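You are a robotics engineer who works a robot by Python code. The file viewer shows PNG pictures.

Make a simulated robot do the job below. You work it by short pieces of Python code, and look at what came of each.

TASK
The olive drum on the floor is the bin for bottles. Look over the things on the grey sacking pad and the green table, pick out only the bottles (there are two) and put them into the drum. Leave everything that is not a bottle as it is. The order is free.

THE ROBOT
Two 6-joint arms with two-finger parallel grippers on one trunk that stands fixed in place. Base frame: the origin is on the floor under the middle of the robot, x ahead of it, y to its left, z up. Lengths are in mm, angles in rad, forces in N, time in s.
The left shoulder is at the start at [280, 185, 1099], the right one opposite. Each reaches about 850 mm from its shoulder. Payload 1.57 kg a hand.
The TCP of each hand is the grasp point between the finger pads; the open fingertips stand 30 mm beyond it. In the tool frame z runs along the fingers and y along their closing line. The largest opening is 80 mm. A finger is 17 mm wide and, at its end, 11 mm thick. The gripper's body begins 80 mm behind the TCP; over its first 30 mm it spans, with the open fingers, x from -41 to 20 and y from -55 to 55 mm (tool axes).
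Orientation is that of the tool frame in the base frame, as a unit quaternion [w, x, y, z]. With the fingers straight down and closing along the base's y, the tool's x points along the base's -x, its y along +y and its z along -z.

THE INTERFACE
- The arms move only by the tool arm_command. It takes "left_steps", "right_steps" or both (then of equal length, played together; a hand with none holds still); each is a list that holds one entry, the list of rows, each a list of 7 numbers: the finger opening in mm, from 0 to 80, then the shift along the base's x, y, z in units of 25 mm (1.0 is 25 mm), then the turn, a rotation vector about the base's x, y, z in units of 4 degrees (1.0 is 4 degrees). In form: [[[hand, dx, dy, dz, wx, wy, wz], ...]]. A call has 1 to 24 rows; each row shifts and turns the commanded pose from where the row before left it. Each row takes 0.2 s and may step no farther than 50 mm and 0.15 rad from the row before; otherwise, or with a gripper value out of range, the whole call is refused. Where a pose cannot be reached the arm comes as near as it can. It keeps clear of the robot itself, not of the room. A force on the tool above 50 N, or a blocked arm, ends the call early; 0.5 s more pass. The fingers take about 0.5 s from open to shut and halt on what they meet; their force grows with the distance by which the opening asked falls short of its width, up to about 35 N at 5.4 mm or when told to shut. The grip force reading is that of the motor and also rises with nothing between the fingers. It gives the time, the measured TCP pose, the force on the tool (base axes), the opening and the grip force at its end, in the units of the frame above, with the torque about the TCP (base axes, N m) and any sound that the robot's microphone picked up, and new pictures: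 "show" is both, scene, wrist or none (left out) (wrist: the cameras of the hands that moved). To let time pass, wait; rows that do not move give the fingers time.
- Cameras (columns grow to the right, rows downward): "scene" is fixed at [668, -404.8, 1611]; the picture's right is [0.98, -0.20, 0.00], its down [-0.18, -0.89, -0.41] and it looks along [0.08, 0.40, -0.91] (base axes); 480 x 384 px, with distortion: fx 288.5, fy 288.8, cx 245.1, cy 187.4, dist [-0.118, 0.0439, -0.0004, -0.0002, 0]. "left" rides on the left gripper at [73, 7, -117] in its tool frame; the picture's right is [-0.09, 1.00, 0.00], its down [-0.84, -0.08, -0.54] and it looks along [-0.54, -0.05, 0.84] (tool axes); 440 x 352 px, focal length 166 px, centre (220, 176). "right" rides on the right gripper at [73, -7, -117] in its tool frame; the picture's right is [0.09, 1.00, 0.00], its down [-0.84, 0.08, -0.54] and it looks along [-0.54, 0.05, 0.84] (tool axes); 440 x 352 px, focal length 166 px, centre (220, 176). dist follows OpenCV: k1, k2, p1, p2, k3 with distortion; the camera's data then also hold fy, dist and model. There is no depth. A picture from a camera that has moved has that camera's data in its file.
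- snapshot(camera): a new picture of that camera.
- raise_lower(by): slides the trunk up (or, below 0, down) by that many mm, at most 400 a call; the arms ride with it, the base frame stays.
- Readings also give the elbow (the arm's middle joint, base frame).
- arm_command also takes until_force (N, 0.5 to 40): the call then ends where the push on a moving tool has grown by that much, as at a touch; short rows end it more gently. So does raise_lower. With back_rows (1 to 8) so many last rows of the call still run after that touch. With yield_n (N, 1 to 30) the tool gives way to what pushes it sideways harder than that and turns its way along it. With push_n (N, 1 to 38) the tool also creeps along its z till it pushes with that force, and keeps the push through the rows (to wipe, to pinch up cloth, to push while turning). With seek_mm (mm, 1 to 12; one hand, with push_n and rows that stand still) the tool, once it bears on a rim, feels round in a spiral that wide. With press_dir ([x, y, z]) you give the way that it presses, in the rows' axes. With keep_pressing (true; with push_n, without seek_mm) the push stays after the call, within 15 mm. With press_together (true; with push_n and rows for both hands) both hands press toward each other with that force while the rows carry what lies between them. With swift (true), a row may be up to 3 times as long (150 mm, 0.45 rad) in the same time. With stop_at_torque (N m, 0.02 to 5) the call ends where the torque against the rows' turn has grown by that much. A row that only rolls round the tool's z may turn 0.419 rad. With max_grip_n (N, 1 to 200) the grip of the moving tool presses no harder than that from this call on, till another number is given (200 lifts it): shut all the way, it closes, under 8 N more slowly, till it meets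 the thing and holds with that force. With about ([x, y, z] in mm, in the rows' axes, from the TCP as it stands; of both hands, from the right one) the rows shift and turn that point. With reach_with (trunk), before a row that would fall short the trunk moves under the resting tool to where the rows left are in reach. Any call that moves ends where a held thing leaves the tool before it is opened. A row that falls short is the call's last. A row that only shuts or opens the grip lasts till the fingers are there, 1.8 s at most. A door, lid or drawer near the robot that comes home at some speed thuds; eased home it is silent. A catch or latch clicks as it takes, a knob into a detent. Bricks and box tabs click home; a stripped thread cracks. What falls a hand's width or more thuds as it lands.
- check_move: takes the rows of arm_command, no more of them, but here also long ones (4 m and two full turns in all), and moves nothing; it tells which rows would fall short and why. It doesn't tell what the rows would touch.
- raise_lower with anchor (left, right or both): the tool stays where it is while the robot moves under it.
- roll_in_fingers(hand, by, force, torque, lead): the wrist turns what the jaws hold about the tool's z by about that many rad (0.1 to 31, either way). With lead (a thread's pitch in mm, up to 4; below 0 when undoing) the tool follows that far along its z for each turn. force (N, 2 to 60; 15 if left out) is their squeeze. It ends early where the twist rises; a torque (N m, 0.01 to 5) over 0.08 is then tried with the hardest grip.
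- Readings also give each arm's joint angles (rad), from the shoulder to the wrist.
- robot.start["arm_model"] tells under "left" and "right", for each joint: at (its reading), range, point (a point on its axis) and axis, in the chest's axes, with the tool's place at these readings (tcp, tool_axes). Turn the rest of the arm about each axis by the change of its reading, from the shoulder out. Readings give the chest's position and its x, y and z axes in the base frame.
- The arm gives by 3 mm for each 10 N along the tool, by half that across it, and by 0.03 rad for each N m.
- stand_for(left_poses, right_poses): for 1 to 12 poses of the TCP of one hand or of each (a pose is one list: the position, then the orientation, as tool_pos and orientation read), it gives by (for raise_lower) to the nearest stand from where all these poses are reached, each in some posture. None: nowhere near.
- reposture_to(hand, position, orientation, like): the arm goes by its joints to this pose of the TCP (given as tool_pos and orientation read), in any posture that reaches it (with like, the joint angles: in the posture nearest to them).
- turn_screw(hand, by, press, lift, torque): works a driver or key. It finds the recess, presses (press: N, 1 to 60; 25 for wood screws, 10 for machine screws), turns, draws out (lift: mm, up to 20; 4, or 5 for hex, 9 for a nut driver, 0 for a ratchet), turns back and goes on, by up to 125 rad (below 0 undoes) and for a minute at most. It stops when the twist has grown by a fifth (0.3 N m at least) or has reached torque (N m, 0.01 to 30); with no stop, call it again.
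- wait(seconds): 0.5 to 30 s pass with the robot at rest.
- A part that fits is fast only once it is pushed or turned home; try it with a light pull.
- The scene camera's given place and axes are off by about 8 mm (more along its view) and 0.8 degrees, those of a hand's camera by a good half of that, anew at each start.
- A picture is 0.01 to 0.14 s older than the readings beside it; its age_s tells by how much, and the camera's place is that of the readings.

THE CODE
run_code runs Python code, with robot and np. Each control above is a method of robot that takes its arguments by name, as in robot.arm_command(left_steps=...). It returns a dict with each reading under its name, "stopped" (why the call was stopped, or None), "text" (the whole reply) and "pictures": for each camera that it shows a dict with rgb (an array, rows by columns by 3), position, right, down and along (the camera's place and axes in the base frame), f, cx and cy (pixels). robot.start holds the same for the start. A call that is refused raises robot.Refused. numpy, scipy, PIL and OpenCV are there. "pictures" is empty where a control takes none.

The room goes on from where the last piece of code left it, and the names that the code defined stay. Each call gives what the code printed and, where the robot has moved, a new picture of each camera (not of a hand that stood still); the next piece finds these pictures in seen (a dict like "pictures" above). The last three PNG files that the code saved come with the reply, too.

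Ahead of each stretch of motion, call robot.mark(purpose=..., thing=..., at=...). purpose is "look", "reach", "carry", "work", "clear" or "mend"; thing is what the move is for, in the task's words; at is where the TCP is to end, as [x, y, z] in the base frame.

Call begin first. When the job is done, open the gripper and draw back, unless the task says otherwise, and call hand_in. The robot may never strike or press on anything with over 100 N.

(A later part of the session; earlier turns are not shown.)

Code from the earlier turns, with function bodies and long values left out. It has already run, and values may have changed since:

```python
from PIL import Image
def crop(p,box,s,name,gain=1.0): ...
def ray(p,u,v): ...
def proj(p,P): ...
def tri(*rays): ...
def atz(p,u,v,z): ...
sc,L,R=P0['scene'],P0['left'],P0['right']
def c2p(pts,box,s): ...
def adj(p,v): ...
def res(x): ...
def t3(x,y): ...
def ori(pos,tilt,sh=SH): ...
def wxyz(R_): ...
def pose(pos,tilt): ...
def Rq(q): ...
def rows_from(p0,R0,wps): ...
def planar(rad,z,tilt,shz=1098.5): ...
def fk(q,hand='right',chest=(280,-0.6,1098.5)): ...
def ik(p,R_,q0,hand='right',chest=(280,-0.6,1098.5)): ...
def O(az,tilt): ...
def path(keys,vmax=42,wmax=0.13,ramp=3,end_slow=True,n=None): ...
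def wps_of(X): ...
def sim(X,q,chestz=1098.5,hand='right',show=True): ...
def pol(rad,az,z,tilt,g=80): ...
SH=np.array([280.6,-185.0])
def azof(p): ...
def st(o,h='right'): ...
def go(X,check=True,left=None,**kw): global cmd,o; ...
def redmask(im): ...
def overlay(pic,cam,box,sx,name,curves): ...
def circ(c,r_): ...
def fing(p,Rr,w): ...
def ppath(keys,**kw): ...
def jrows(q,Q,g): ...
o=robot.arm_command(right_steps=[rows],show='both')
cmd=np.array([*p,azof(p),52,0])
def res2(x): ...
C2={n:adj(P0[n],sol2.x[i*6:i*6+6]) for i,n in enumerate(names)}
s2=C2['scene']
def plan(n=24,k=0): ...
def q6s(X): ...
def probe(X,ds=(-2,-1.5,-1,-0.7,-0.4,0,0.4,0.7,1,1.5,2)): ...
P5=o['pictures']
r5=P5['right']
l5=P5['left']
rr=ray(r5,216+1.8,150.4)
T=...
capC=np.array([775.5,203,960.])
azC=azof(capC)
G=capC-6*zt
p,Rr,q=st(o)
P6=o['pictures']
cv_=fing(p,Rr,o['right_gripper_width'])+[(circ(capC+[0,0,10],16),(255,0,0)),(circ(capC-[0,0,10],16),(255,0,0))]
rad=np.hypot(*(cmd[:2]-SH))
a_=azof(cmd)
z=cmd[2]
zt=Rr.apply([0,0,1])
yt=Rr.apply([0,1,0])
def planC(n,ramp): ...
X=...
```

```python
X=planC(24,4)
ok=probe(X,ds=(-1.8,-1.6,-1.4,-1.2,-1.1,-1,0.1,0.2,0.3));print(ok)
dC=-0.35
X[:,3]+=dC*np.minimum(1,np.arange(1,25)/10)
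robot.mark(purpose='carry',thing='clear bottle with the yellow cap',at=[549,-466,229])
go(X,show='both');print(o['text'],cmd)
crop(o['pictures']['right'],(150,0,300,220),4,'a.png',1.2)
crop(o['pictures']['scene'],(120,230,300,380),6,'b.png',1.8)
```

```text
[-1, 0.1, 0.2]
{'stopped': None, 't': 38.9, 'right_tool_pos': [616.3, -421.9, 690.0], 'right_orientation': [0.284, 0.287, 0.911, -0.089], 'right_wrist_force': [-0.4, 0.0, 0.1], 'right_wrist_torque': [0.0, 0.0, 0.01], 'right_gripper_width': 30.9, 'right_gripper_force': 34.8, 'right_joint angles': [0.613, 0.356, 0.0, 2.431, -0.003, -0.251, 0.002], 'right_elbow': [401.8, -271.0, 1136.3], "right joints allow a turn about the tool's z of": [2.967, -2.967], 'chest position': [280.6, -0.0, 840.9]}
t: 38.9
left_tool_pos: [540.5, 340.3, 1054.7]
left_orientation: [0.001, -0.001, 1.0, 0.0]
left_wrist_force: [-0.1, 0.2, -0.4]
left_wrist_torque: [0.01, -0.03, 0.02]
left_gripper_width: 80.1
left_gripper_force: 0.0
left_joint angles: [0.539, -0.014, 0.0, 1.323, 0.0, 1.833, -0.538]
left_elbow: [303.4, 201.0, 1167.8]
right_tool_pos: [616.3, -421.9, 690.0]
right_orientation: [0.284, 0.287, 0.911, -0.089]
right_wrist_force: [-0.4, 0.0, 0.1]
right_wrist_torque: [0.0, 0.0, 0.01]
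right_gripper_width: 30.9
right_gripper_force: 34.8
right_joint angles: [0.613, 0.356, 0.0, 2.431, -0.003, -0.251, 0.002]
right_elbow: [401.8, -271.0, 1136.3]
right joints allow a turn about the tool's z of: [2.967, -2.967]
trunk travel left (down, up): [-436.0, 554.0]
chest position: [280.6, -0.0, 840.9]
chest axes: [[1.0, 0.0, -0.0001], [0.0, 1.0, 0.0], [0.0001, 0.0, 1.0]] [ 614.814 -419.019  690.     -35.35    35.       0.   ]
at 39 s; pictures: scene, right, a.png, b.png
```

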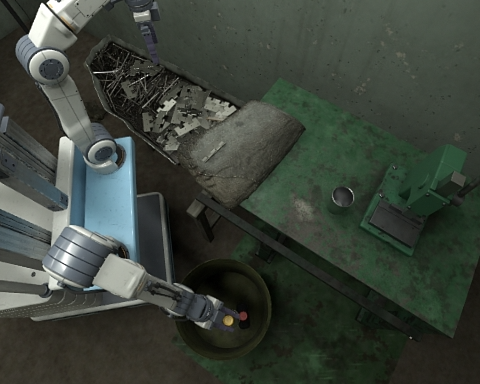

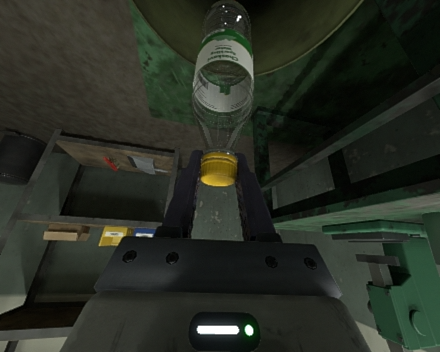

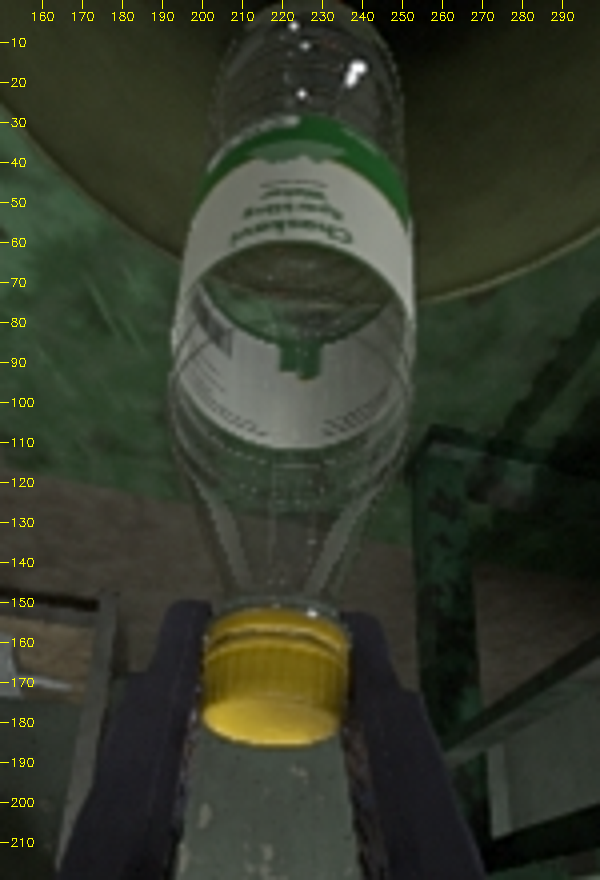

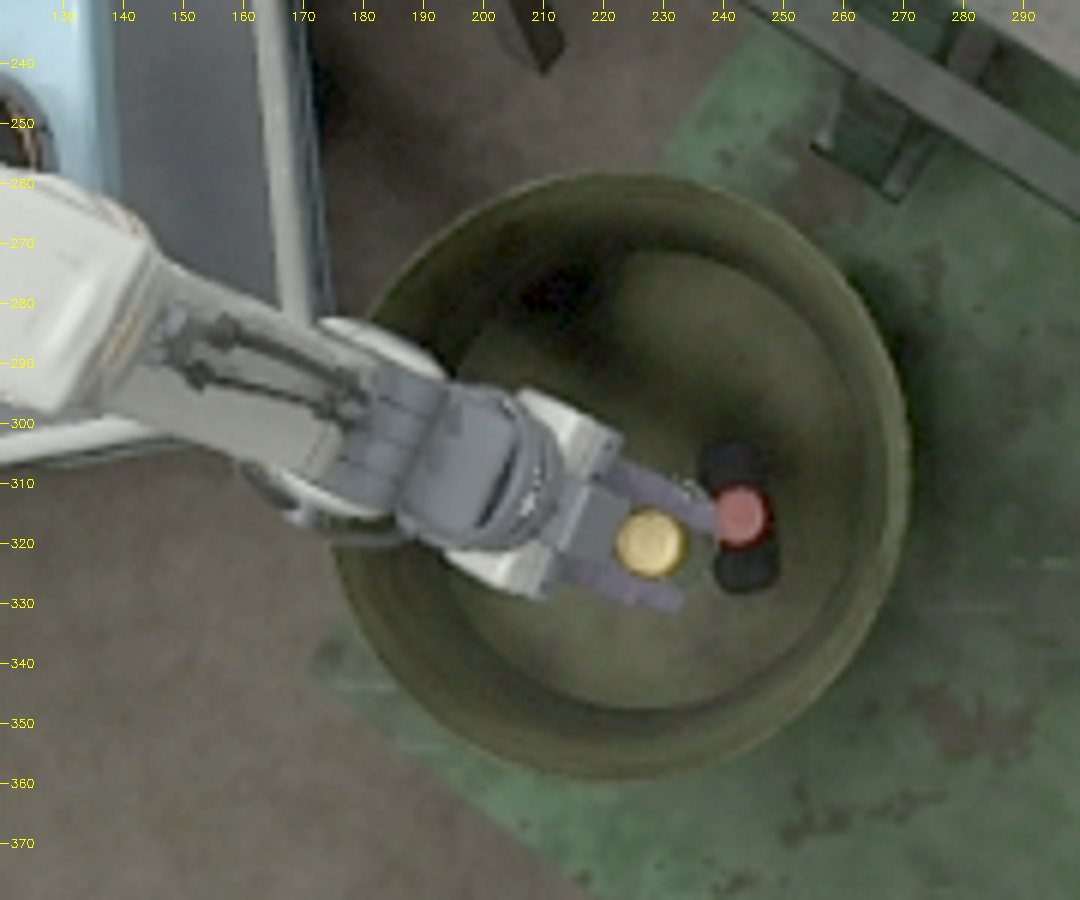

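```python
p,Rr,q=st(o)
print([ (z,round(float(np.hypot(*(atz(r5,222,23,z)[:2]-capC[:2]))),1)) for z in(735,745,755,765)])
T=[550,-464]
X=path([cmd,[580,-448,590,-51,35,0],[*T,470,-68,35,0],[*T,252,-68,35,0]],vmax=42,ramp=2)
X2=np.array([[*T,z,-68,35,0] for z in np.arange(248,205,-4)])
sim(X,q,840.9)
c=robot.check_move(right_steps=[rows_from(cmd[:3],O(*cmd[3:5]),wps_of(np.vstack([X,X2[::2]])))])['text'];print(c)
if 'every row' in c:
    robot.mark(purpose='carry',thing='clear bottle with the yellow cap',at=[550,-464,229])
    go(X)
    if not o['stopped'] and abs(o['right_tool_pos'][2]-252)<6:
        go(X2,check=False,until_force=2.5,show='both')
        print(o['text'])
        crop(o['pictures']['scene'],(120,230,300,380),6,'a.png',1.8)
        crop(o['pictures']['right'],(0,0,440,260),3,'b.png',1.8)
```

```text
[(735, 18.5), (745, 22.8), (755, 27.2), (765, 31.6)]
[ 611. -423.  679.  -37.   35.    0.] [ 0.61  0.39  2.45  0.07 -0.31 -0.04] dq 0.07 err 0.0 elb [ 409. -276. 1131.] wr [ 508. -345.  864.]
[ 600. -433.  650.  -42.   35.    0.] [ 0.62  0.49  2.46  0.15 -0.42 -0.05] dq 0.11 err 0.0 elb [ 431. -294. 1114.] wr [ 503. -347.  835.]
[ 587. -443.  613.  -47.   35.    0.] [ 0.64  0.63  2.46  0.21 -0.55 -0.02] dq 0.14 err 0.0 elb [ 458. -317. 1087.] wr [ 500. -348.  798.]
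[ 575. -451.  575.  -53.   35.    0.] [ 0.64  0.77  2.43  0.27 -0.67  0.03] dq 0.14 err 0.0 elb [ 484. -336. 1053.] wr [ 498. -347.  760.]
[ 563. -458.  538.  -60.   35.    0.] [ 0.63  0.91  2.39  0.35 -0.75  0.09] dq 0.14 err 0.0 elb [ 507. -351. 1015.] wr [ 499. -345.  722.]
[ 553. -463.  499.  -66.   35.    0.] [ 0.62  1.05  2.32  0.42 -0.81  0.16] dq 0.14 err 0.0 elb [ 525. -362.  975.] wr [ 501. -344.  683.]
[ 550. -464.  458.  -68.   35.    0.] [ 0.62  1.18  2.23  0.42 -0.85  0.19] dq 0.14 err 0.0 elb [ 538. -370.  933.] wr [ 502. -344.  643.]
[ 550. -464.  418.  -68.   35.    0.] [ 0.62  1.31  2.14  0.41 -0.88  0.21] dq 0.13 err 0.0 elb [ 546. -376.  891.] wr [ 502. -344.  602.]
[ 550. -464.  377.  -68.   35.    0.] [ 0.62  1.44  2.02  0.41 -0.89  0.22] dq 0.13 err 0.0 elb [ 549. -378.  850.] wr [ 502. -344.  562.]
[ 550. -464.  337.  -68.   35.    0.] [ 0.62  1.56  1.9   0.41 -0.89  0.21] dq 0.13 err 0.0 elb [ 547. -377.  809.] wr [ 502. -344.  521.]
[ 550. -464.  297.  -68.   35.    0.] [ 0.62  1.68  1.75  0.41 -0.87  0.2 ] dq 0.14 err 0.0 elb [ 542. -374.  770.] wr [ 502. -344.  481.]
[ 550. -464.  264.  -68.   35.    0.] [ 0.62  1.78  1.63  0.42 -0.84  0.19] dq 0.13 err 0.0 elb [ 536. -369.  739.] wr [ 502. -344.  448.]
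[ 550. -464.  252.  -68.   35.    0.] [ 0.62  1.81  1.58  0.43 -0.83  0.18] dq 0.05 err 0.0 elb [ 532. -366.  727.] wr [ 502. -344.  436.]
every row is in reach
{'stopped': None, 't': 41.9, 'right_tool_pos': [551.8, -465.1, 253.6], 'right_orientation': [0.249, 0.53, 0.793, -0.166], 'right_wrist_force': [-0.1, 0.0, -0.5], 'right_wrist_torque': [0.0, -0.01, 0.01], 'right_gripper_width': 30.9, 'right_gripper_force': 34.8, 'right_joint angles': [0.627, 1.806, 0.0, 1.578, 0.421, -0.822, 0.173], 'right_elbow': [529.7, -368.4, 731.3], "right joints allow a turn about the tool's z of": [2.793, -3.142], 'chest position': [280.6, -0.0, 840.9]}
{'stopped': "stopped in row 11 (right hand): the force on the tool changed by as much as was asked; the commanded pose now lies on the row's line, as far along as the tool got", 't': 44.7, 'right_tool_pos': [549.5, -465.9, 216.4], 'right_orientation': [0.249, 0.53, 0.793, -0.166], 'right_wrist_force': [0.2, 0.1, 2.0], 'right_wrist_torque': [-0.01, -0.04, -0.02], 'right_gripper_width': 30.9, 'right_gripper_force': 35.1, 'right_joint angles': [0.634, 1.922, 0.0, 1.414, 0.436, -0.778, 0.143], 'right_elbow': [517.0, -361.5, 698.4], "right joints allow a turn about the tool's z of": [2.793, -3.142], 'chest position': [280.5, -0.0, 840.8]}
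t: 44.7
left_tool_pos: [540.4, 340.3, 1054.6]
left_orientation: [0.001, -0.001, 1.0, 0.0]
left_wrist_force: [-0.8, 0.0, -0.9]
left_wrist_torque: [0.01, 0.01, 0.0]
left_gripper_width: 80.1
left_gripper_force: 0.0
left_joint angles: [0.539, -0.014, 0.0, 1.323, 0.0, 1.833, -0.538]
left_elbow: [303.4, 201.0, 1167.8]
right_tool_pos: [549.5, -465.9, 216.4]
right_orientation: [0.249, 0.53, 0.793, -0.166]
right_wrist_force: [0.2, 0.1, 2.0]
right_wrist_torque: [-0.01, -0.04, -0.02]
right_gripper_width: 30.9
right_gripper_force: 35.1
right_joint angles: [0.634, 1.922, 0.0, 1.414, 0.436, -0.778, 0.143]
right_elbow: [517.0, -361.5, 698.4]
right joints allow a turn about the tool's z of: [2.793, -3.142]
trunk travel left (down, up): [-436.0, 554.0]
chest position: [280.5, -0.0, 840.8]
chest axes: [[1.0, 0.0, -0.0001], [0.0, 1.0, 0.0], [0.0001, 0.0, 1.0]]
stopped in row 11 (right hand): the force on the tool changed by as much as was asked; the commanded pose now lies on the row's line, as far along as the tool got
at 45 s; pictures: scene, right, a.png, b.png
```

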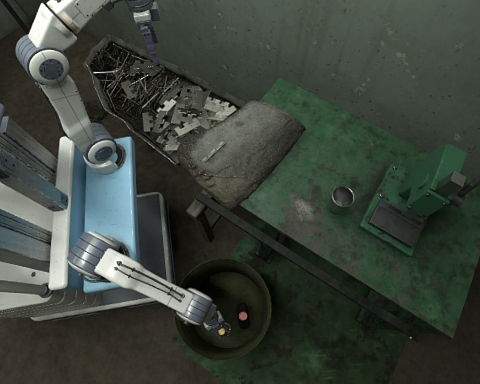

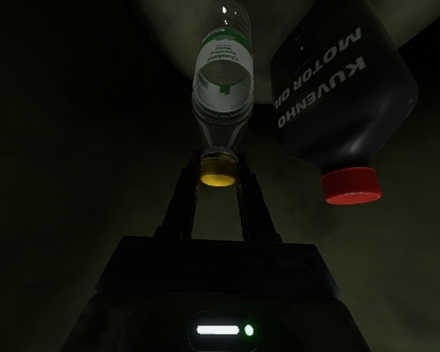

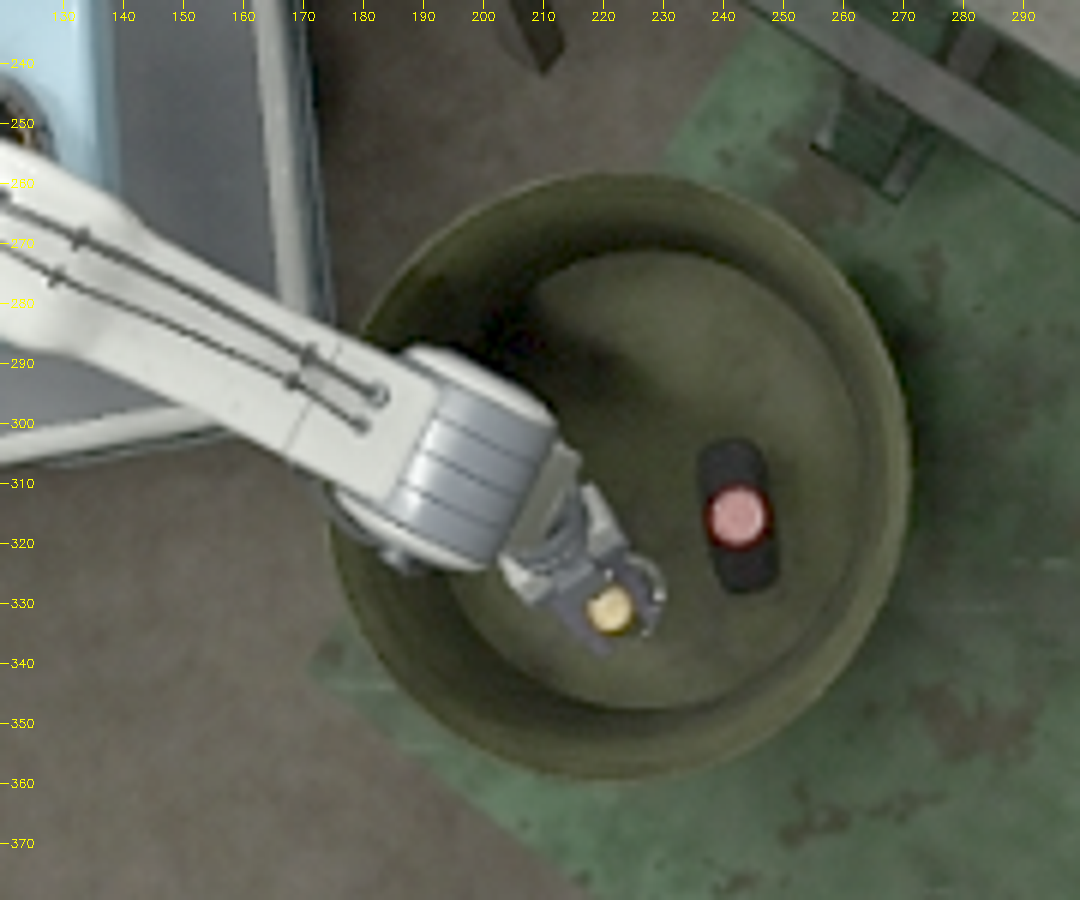

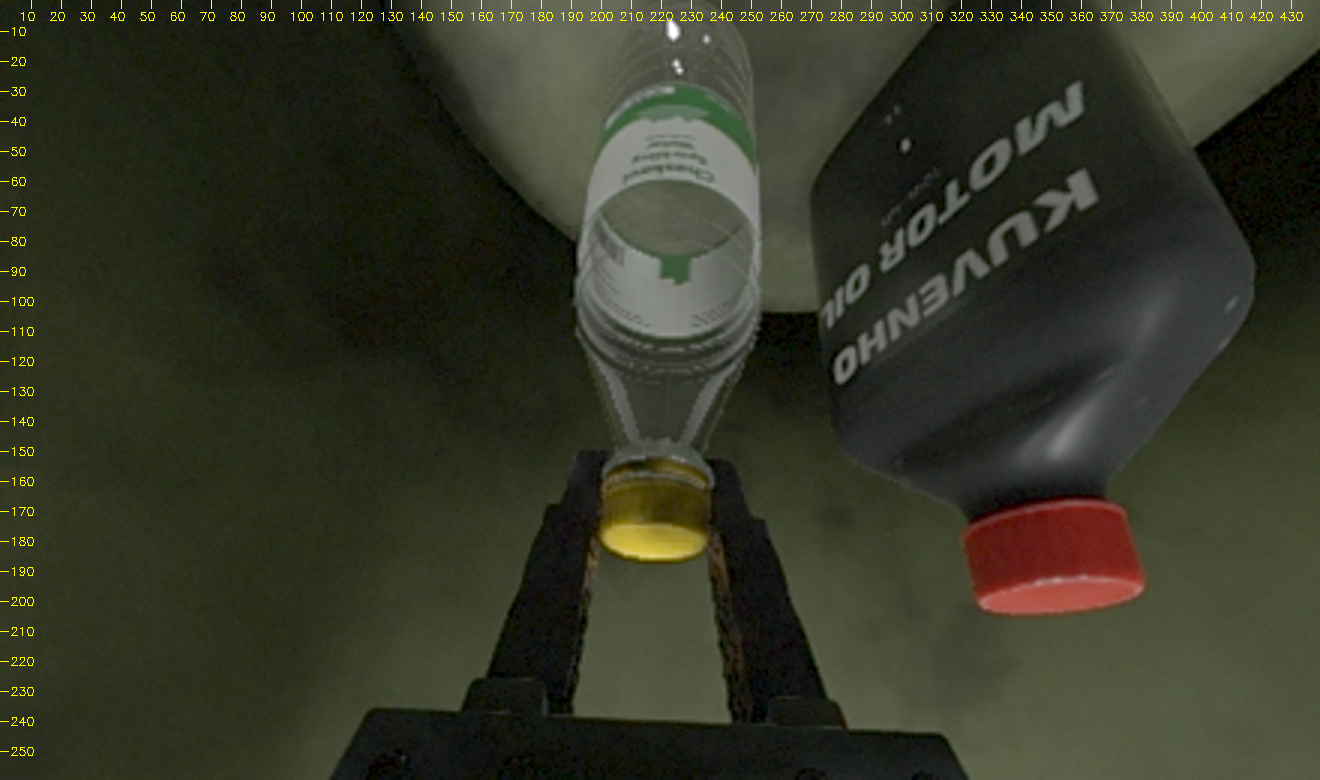

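```python
p,Rr,q=st(o);cmd=np.array([*p,-68,35,0])
X=np.vstack([[*p,-68,35,62],[*p,-68,35,62],path([[*p,-68,35,62],[p[0],p[1],320,-68,35,62],[p[0],p[1],560,-68,35,80]],vmax=45,ramp=3)])
robot.mark(purpose='clear',thing='clear bottle with the yellow cap',at=[float(v) for v in X[-1,:3]])
go(X,show='both');print(o['text'])
E=o['pictures']['scene']
crop(E,(120,230,300,380),6,'a.png',1.8)
Image.fromarray(np.hstack([sc['rgb'][30:290,80:480],E['rgb'][30:290,80:480]])).resize((1600,520),Image.LANCZOS).save('b.png')
lf=robot.snapshot(camera='left')['pictures']['left'];crop(lf,(0,40,240,260),5,'c.png',1.6)
```

```text
{'stopped': None, 't': 48.0, 'right_tool_pos': [550.6, -465.5, 560.6], 'right_orientation': [0.248, 0.528, 0.794, -0.169], 'right_wrist_force': [0.2, 0.6, 0.3], 'right_wrist_torque': [-0.02, -0.02, 0.0], 'right_gripper_width': 78.6, 'right_gripper_force': 0.1, 'right_joint angles': [0.632, 0.824, 0.0, 2.407, 0.494, -0.684, 0.065], 'right_elbow': [494.8, -339.4, 1036.5], "right joints allow a turn about the tool's z of": [2.793, -2.967], 'chest position': [280.6, -0.0, 840.9]}
t: 48.0
left_tool_pos: [540.5, 340.3, 1054.7]
left_orientation: [0.001, -0.001, 1.0, 0.0]
left_wrist_force: [0.2, 0.0, 0.3]
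left_wrist_torque: [0.0, 0.03, 0.01]
left_gripper_width: 80.1
left_gripper_force: 0.0
left_joint angles: [0.539, -0.014, 0.0, 1.323, 0.0, 1.833, -0.538]
left_elbow: [303.4, 201.0, 1167.8]
right_tool_pos: [550.6, -465.5, 560.6]
right_orientation: [0.248, 0.528, 0.794, -0.169]
right_wrist_force: [0.2, 0.6, 0.3]
right_wrist_torque: [-0.02, -0.02, 0.0]
right_gripper_width: 78.6
right_gripper_force: 0.1
right_joint angles: [0.632, 0.824, 0.0, 2.407, 0.494, -0.684, 0.065]
right_elbow: [494.8, -339.4, 1036.5]
right joints allow a turn about the tool's z of: [2.793, -2.967]
trunk travel left (down, up): [-436.0, 554.0]
chest position: [280.6, -0.0, 840.9]
chest axes: [[1.0, 0.0, -0.0001], [0.0, 1.0, 0.0], [0.0001, 0.0, 1.0]]
at 48 s; pictures: scene, right, a.png, b.png, c.png
```

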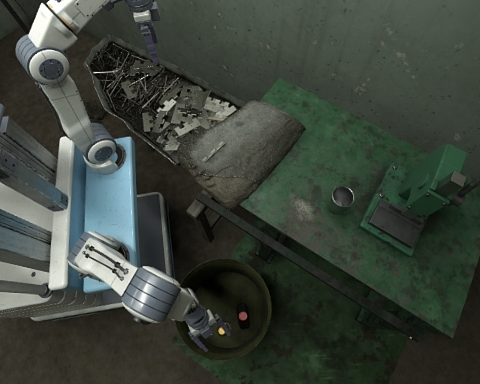

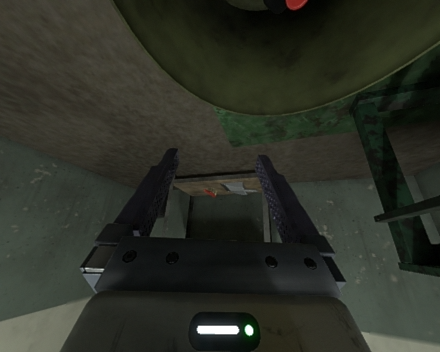

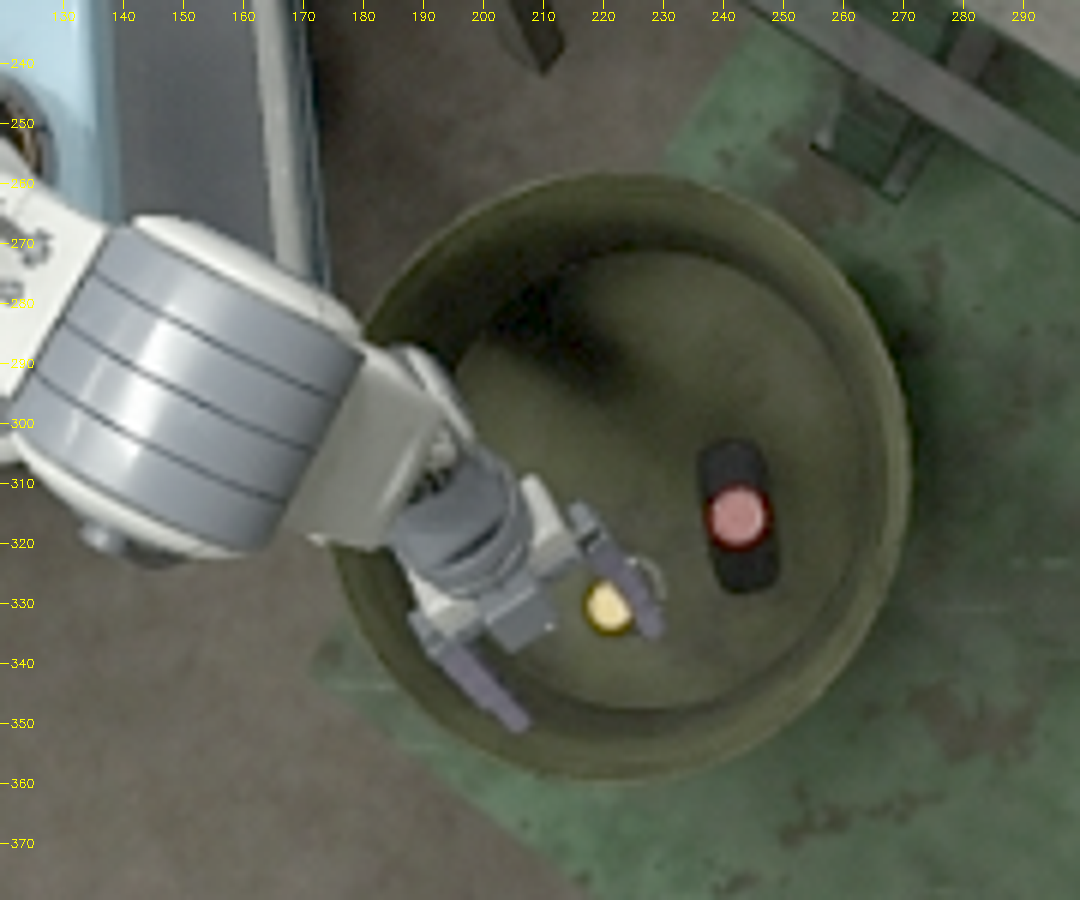

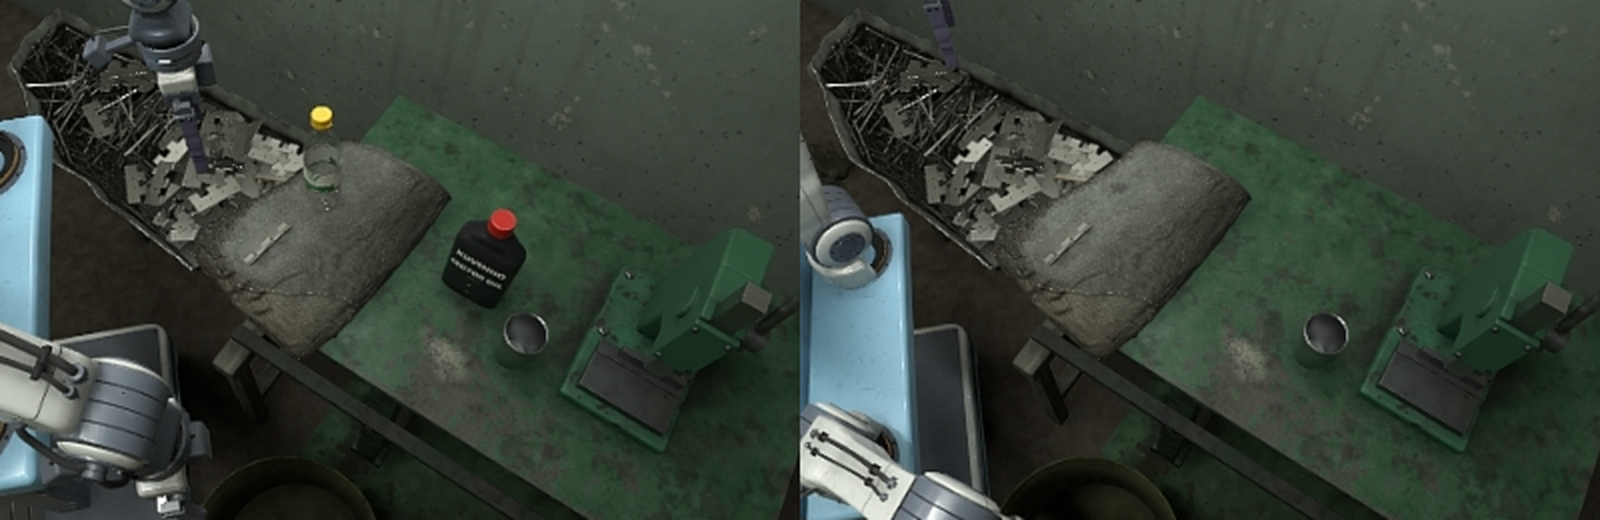

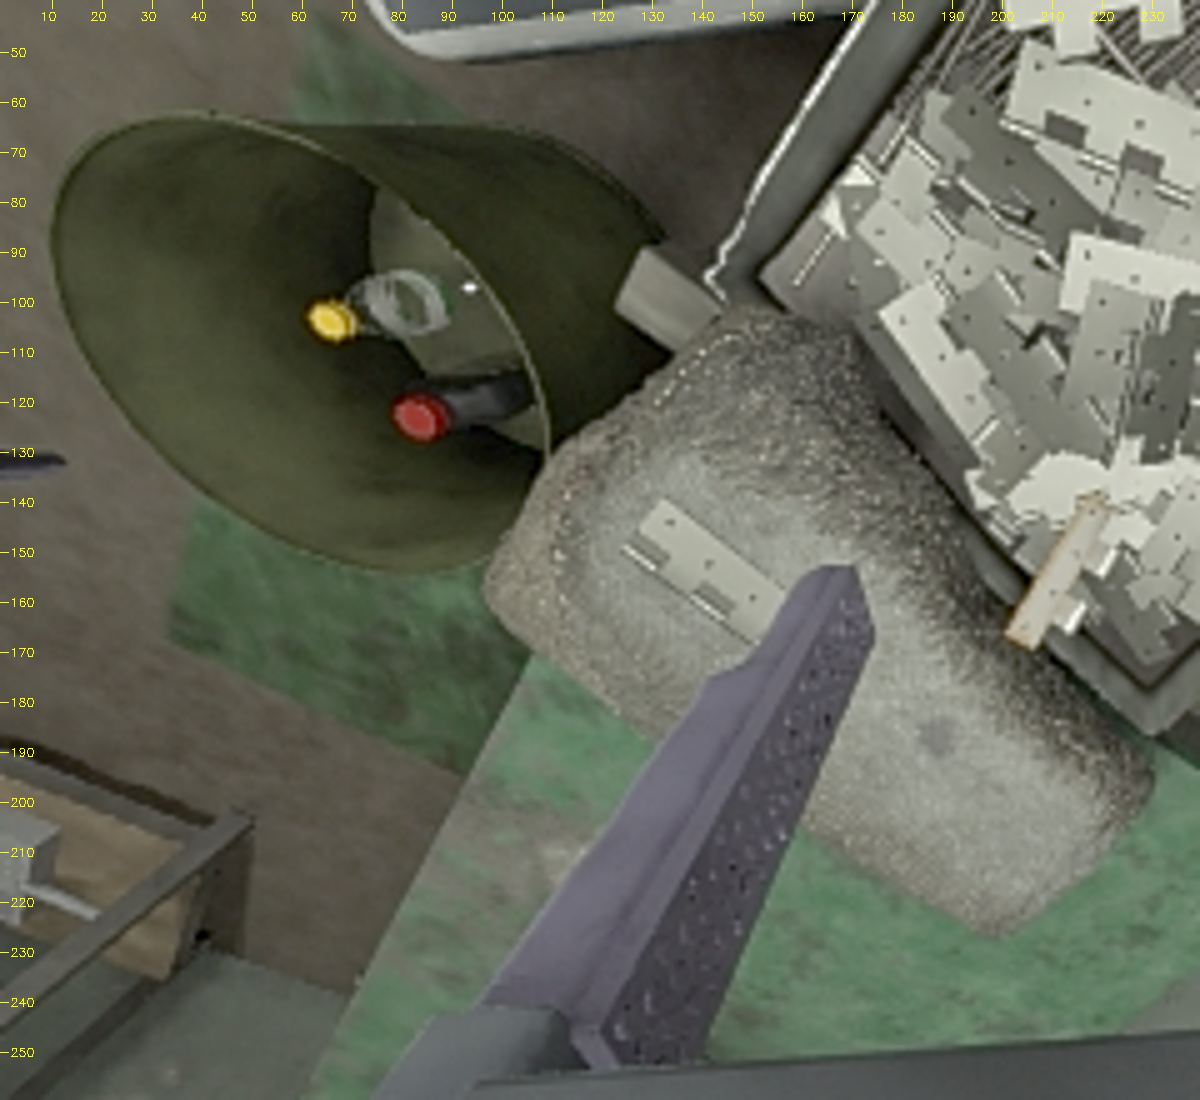

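Request:
hand_in()

```text
Handed in.
```

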